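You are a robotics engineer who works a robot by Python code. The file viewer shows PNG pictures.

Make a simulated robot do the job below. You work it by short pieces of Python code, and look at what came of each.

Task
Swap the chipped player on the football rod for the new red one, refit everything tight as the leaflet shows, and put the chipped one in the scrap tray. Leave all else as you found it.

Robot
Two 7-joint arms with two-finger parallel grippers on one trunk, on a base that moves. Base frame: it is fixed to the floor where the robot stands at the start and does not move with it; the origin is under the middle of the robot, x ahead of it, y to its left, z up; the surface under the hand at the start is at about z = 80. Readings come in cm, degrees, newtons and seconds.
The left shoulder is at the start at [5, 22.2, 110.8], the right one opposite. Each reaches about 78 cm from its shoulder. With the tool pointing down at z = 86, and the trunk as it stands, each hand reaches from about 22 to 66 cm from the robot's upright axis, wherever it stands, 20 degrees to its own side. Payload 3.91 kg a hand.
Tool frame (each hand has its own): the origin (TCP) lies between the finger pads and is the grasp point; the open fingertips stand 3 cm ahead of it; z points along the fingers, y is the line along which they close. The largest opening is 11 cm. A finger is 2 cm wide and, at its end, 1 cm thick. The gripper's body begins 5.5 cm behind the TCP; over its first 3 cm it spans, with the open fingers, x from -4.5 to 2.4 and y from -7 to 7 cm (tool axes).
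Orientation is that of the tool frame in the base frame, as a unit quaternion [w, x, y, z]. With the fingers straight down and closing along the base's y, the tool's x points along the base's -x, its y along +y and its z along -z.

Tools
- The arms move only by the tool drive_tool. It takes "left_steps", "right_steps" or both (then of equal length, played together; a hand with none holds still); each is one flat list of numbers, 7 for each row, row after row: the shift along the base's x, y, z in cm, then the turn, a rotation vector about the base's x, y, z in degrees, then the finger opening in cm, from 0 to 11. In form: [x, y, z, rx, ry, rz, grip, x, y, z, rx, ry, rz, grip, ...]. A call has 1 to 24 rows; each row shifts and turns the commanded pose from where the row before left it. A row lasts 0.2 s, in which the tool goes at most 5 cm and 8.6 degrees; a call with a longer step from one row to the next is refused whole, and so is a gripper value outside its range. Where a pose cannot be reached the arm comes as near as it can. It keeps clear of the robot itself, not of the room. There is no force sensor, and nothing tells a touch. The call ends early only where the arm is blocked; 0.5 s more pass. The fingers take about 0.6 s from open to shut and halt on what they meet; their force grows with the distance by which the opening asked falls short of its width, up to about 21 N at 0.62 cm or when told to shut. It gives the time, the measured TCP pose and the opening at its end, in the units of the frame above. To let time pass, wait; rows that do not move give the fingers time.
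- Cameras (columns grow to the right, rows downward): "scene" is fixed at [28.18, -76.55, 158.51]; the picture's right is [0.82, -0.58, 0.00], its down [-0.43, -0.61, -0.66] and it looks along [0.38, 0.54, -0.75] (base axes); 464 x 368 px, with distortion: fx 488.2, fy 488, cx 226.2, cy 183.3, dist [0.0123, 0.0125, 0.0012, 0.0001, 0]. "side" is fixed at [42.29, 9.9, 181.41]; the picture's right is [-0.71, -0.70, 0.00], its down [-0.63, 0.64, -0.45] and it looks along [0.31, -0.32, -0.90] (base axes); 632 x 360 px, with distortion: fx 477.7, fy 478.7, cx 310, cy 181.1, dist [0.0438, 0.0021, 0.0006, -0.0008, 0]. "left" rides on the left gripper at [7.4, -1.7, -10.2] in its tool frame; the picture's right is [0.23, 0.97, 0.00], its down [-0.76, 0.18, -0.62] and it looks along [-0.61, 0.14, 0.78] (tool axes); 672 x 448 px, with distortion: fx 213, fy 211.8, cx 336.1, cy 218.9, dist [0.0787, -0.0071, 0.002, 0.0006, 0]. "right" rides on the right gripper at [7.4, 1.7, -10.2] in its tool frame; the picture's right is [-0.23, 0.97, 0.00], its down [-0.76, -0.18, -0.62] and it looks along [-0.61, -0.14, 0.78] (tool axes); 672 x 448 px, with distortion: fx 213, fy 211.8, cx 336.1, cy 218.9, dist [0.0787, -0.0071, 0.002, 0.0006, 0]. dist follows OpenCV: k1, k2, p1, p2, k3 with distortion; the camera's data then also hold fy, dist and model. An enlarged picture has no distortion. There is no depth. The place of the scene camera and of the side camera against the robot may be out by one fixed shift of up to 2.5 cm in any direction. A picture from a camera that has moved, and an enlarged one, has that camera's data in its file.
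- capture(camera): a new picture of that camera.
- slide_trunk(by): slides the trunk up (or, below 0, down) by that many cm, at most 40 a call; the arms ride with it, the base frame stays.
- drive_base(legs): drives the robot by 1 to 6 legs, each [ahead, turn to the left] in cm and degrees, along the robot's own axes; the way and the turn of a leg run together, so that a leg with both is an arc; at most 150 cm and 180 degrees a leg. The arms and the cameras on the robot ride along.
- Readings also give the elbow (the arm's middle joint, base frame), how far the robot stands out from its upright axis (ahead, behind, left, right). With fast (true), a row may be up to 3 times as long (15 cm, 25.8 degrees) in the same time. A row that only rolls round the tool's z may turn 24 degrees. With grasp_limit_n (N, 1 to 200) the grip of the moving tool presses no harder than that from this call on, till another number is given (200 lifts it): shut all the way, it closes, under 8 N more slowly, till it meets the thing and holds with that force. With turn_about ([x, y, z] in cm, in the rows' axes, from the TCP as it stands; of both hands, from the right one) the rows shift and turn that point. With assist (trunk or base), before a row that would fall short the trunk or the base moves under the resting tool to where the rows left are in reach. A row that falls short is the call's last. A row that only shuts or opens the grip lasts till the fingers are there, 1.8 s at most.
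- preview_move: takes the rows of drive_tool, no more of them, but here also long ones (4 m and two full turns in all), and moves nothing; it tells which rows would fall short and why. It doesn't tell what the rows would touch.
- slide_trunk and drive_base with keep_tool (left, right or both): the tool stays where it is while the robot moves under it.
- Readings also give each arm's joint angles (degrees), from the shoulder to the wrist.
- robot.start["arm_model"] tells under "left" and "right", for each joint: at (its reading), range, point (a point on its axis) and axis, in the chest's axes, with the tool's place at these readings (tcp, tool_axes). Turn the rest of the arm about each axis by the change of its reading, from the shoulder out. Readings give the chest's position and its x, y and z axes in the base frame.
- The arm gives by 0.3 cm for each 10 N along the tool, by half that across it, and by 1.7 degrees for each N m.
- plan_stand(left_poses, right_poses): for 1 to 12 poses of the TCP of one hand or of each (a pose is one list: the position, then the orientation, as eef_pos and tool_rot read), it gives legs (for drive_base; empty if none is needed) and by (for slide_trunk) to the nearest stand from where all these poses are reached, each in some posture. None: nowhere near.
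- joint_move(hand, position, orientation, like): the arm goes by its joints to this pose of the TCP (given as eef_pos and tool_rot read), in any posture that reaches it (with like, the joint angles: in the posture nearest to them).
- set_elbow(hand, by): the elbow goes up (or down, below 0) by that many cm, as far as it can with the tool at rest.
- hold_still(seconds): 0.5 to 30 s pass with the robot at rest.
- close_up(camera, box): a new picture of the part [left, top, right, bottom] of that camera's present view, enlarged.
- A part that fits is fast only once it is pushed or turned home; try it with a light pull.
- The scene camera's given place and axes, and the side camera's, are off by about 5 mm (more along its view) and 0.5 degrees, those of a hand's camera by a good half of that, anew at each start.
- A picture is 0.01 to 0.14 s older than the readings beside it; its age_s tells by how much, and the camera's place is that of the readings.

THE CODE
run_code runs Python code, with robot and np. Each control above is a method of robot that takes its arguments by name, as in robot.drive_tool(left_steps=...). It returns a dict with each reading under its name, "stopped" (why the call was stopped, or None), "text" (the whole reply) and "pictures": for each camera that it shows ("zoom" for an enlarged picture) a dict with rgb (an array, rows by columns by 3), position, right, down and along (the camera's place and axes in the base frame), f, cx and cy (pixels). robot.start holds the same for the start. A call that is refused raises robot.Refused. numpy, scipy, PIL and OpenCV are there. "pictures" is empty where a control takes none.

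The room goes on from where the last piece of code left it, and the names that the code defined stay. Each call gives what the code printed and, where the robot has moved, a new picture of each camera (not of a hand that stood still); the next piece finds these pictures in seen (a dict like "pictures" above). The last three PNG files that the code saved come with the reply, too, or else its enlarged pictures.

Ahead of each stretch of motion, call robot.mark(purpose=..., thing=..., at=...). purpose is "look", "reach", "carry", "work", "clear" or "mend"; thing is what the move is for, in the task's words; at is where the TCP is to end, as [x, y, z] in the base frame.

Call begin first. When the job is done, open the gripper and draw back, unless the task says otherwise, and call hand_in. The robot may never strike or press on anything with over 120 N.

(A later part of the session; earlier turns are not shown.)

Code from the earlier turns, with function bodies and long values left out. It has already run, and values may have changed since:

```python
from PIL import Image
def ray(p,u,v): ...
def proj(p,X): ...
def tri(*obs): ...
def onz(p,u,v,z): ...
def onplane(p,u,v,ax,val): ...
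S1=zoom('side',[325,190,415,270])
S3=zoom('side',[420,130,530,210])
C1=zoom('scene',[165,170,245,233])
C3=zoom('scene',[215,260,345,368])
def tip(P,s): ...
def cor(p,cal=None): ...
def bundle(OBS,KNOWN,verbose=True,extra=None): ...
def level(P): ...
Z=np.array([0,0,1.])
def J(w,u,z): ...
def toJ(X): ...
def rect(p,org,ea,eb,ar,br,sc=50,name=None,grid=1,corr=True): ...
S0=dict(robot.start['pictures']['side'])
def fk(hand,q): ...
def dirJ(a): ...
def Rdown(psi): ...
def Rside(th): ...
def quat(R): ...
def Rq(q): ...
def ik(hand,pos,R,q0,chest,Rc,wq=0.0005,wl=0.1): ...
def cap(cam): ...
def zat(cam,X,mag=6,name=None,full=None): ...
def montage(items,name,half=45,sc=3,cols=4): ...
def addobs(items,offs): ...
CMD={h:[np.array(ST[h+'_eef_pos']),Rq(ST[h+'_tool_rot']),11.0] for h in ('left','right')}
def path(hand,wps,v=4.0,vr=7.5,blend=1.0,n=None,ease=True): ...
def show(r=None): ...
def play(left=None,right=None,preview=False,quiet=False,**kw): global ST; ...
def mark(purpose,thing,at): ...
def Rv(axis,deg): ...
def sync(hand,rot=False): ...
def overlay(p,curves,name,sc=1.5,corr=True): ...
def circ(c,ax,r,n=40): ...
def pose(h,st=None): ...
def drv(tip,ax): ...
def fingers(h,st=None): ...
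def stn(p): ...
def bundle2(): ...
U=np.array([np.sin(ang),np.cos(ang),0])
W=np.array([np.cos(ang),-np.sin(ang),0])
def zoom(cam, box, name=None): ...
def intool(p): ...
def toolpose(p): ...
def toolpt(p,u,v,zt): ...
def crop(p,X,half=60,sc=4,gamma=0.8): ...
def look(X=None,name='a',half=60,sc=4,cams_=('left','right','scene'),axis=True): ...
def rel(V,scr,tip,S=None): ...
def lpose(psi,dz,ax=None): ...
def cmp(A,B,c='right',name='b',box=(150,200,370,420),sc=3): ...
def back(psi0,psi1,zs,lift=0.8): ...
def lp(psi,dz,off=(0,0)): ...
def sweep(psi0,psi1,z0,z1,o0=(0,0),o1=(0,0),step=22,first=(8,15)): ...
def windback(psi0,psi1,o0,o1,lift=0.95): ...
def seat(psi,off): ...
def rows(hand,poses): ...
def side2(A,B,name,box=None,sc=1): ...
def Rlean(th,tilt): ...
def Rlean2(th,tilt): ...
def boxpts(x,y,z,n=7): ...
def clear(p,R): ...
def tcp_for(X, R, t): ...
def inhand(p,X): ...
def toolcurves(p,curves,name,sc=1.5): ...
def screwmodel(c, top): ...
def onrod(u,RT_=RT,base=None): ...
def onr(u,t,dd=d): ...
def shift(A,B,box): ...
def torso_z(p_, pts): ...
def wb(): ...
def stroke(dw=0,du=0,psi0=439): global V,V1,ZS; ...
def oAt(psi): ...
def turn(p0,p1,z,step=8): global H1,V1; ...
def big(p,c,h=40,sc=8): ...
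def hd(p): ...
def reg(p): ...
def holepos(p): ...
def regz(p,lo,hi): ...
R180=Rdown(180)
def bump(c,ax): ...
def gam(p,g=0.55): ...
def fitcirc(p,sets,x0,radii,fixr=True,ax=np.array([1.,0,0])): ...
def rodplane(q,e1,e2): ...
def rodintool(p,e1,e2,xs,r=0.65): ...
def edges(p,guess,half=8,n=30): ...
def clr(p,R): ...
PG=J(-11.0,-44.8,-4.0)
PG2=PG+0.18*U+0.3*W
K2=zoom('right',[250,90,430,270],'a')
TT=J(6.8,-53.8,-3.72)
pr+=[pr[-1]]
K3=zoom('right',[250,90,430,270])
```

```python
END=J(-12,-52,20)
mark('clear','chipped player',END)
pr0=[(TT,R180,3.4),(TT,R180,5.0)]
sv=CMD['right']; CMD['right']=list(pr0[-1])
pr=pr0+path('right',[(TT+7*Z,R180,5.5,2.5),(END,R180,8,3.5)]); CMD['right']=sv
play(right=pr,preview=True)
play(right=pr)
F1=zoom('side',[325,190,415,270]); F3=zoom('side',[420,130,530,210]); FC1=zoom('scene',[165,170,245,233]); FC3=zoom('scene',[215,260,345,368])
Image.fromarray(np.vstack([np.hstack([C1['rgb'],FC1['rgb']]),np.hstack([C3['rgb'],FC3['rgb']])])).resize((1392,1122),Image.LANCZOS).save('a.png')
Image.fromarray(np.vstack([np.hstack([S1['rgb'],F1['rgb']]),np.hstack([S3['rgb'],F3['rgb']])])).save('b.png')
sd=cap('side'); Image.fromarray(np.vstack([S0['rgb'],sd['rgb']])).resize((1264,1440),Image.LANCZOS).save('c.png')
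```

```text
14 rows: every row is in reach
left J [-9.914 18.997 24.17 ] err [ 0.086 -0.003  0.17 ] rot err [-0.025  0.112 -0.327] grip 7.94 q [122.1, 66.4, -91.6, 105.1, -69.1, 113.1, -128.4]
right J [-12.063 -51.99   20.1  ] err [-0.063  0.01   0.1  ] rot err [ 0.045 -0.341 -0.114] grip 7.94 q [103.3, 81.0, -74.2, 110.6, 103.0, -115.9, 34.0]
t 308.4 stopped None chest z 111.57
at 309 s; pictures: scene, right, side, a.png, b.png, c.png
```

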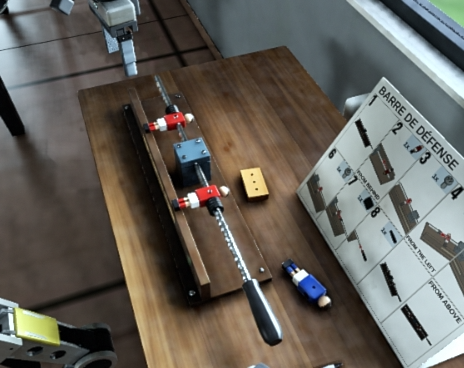

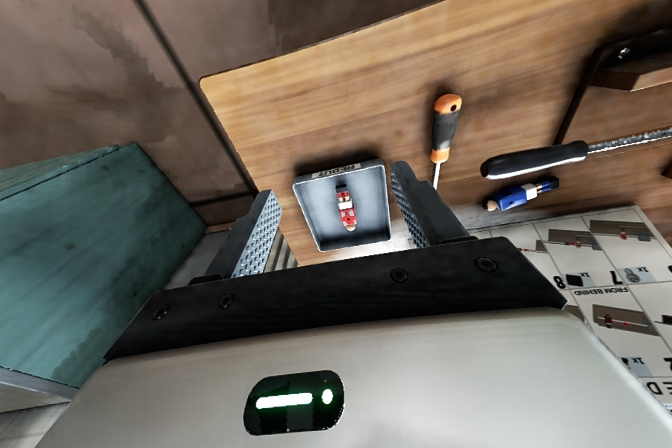

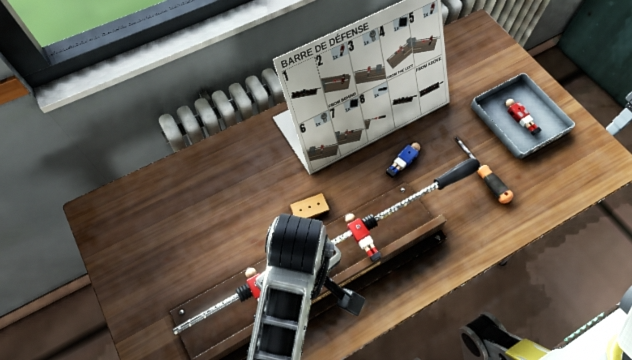

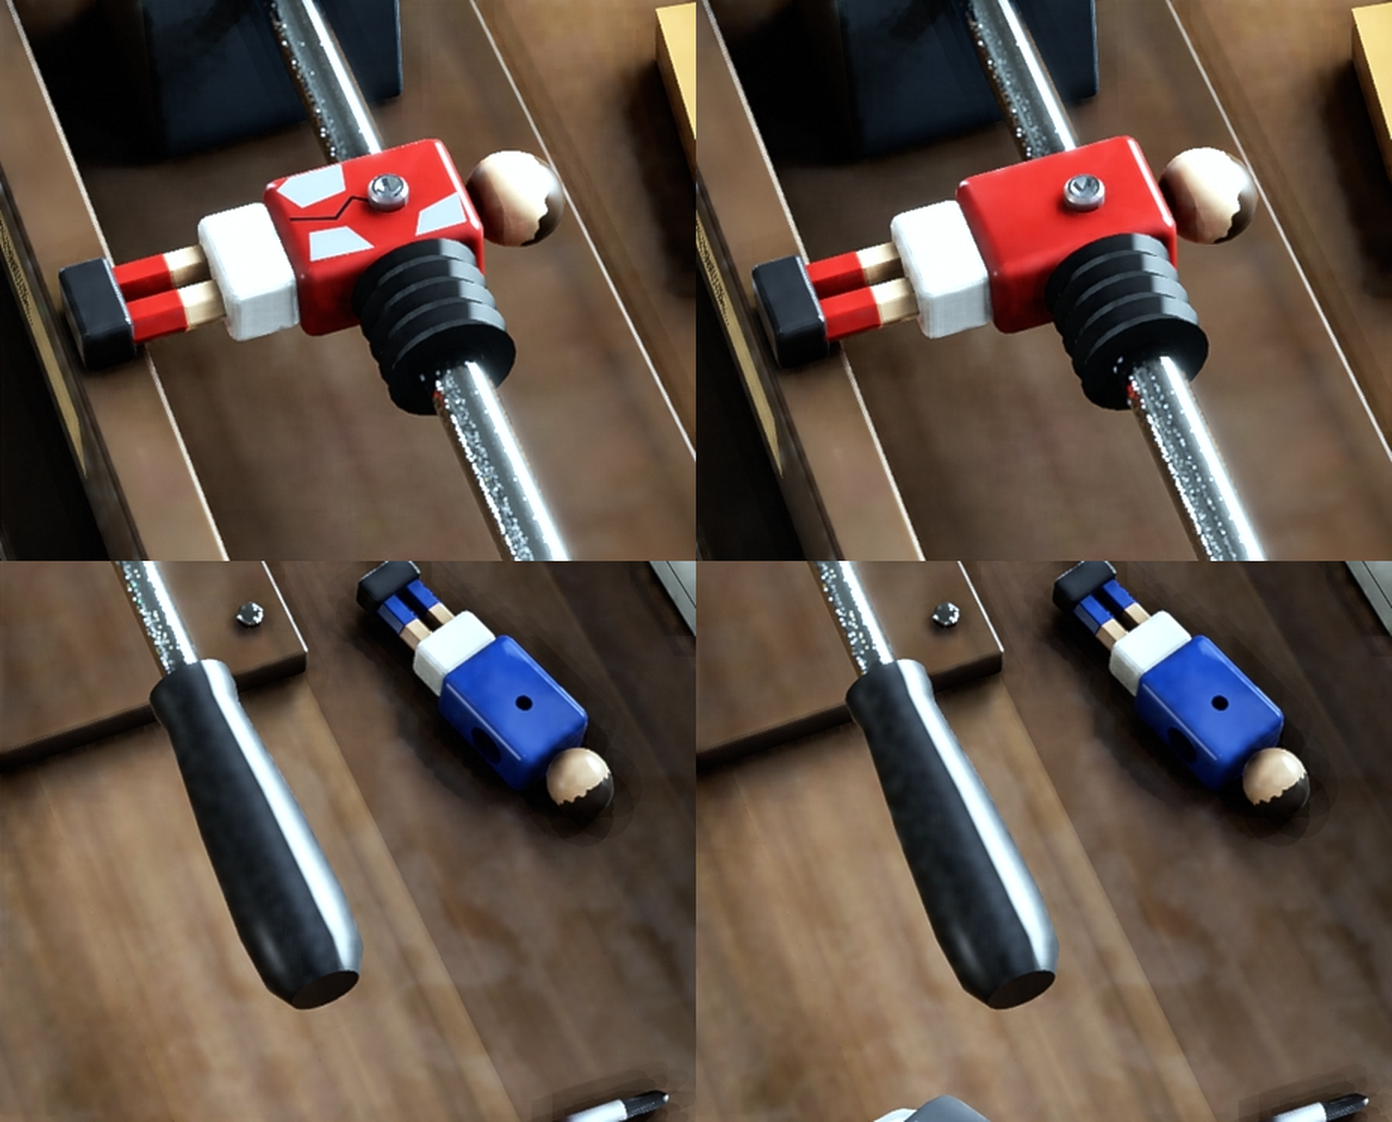

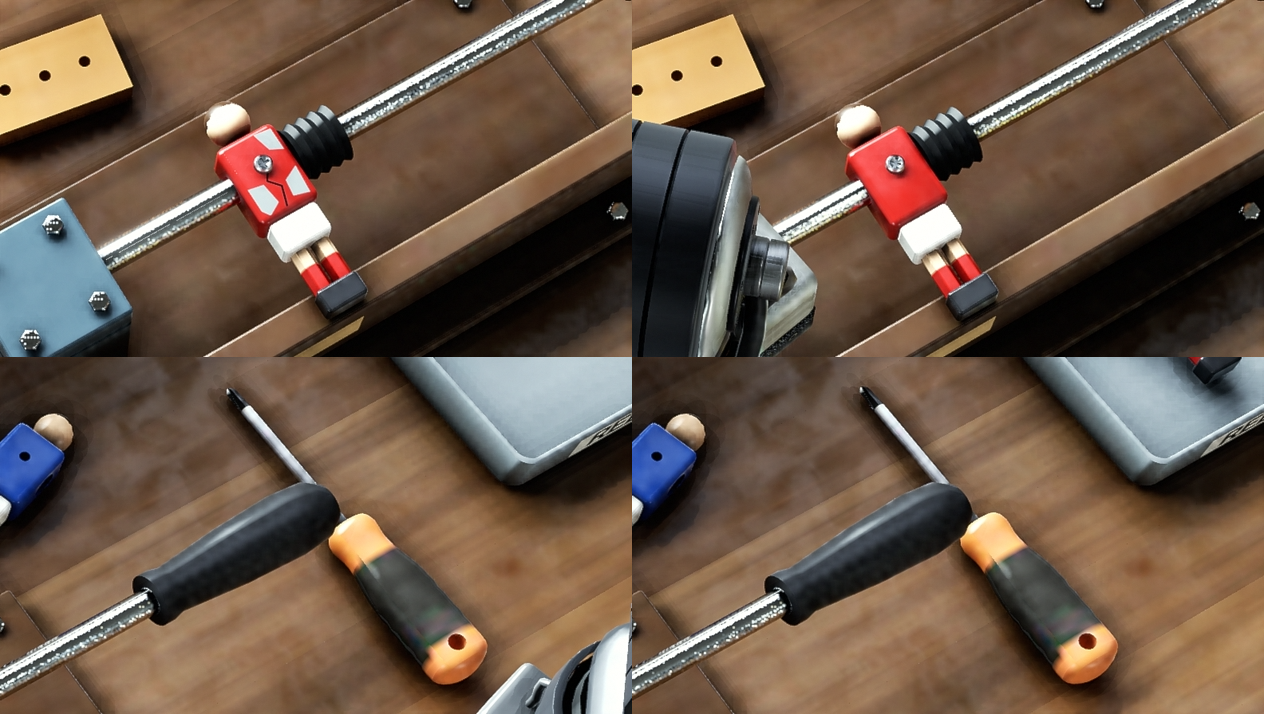

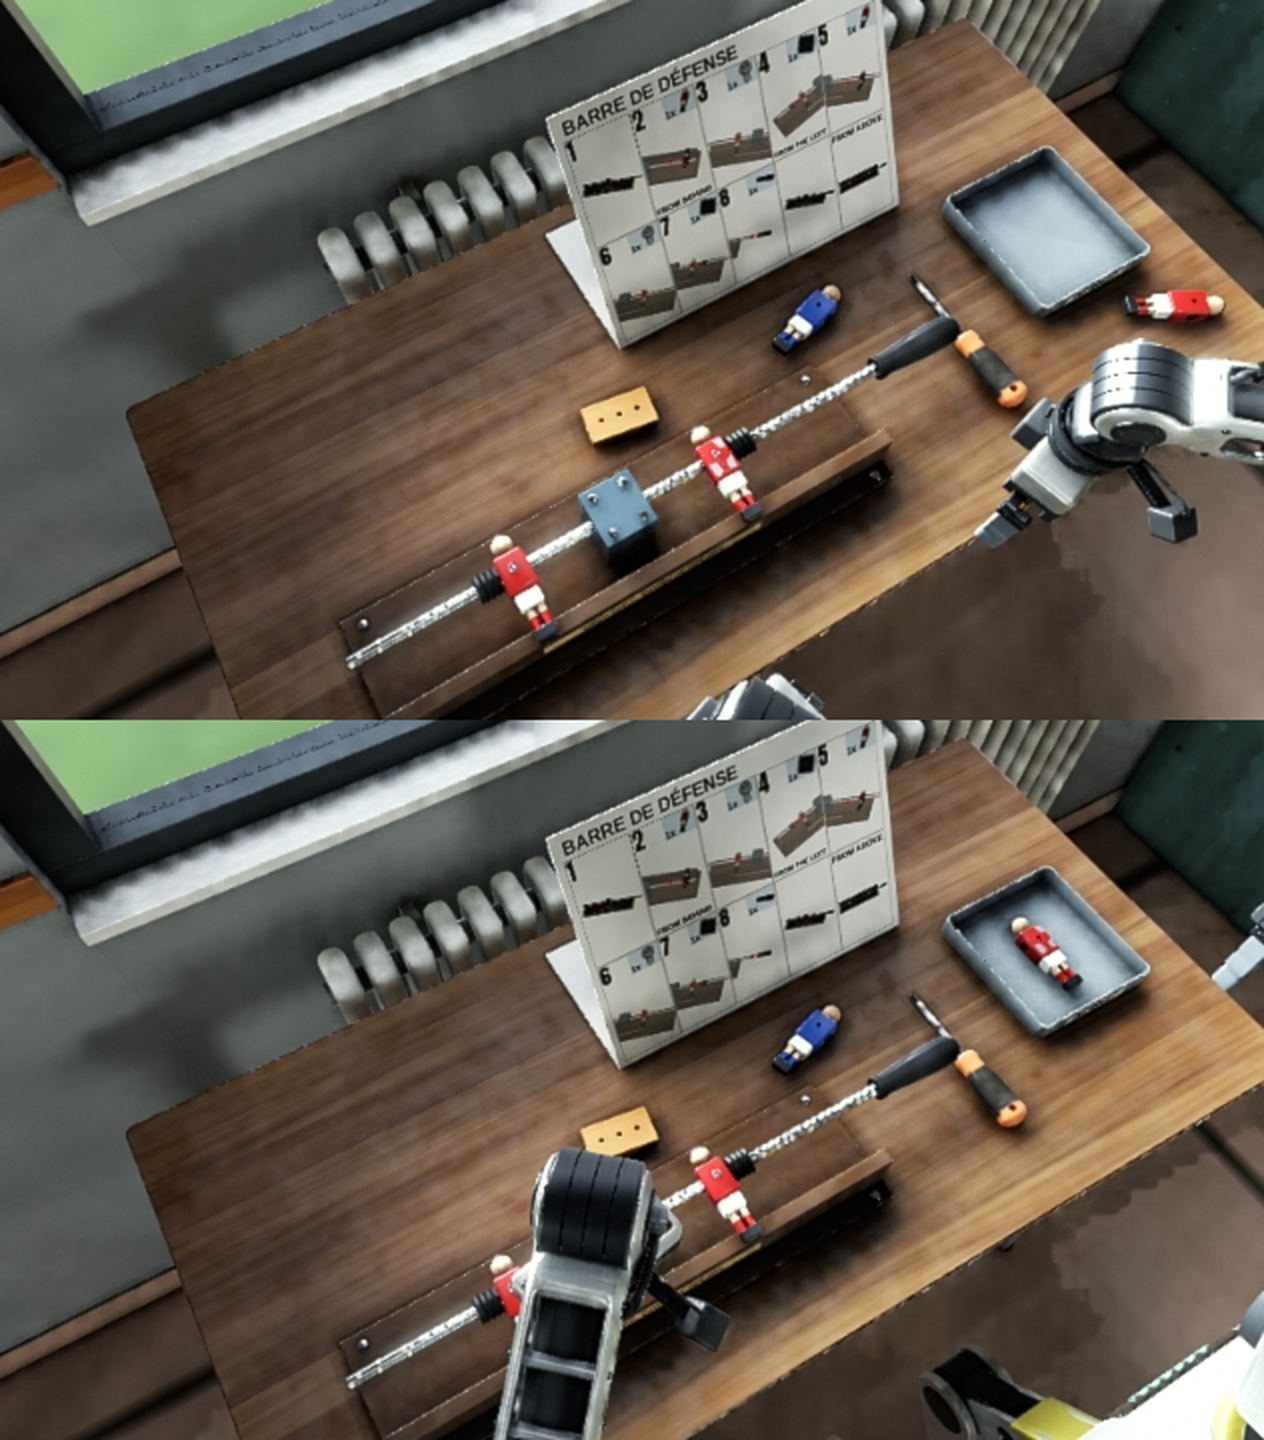

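Request:
hand_in()

```text
Handed in.
```

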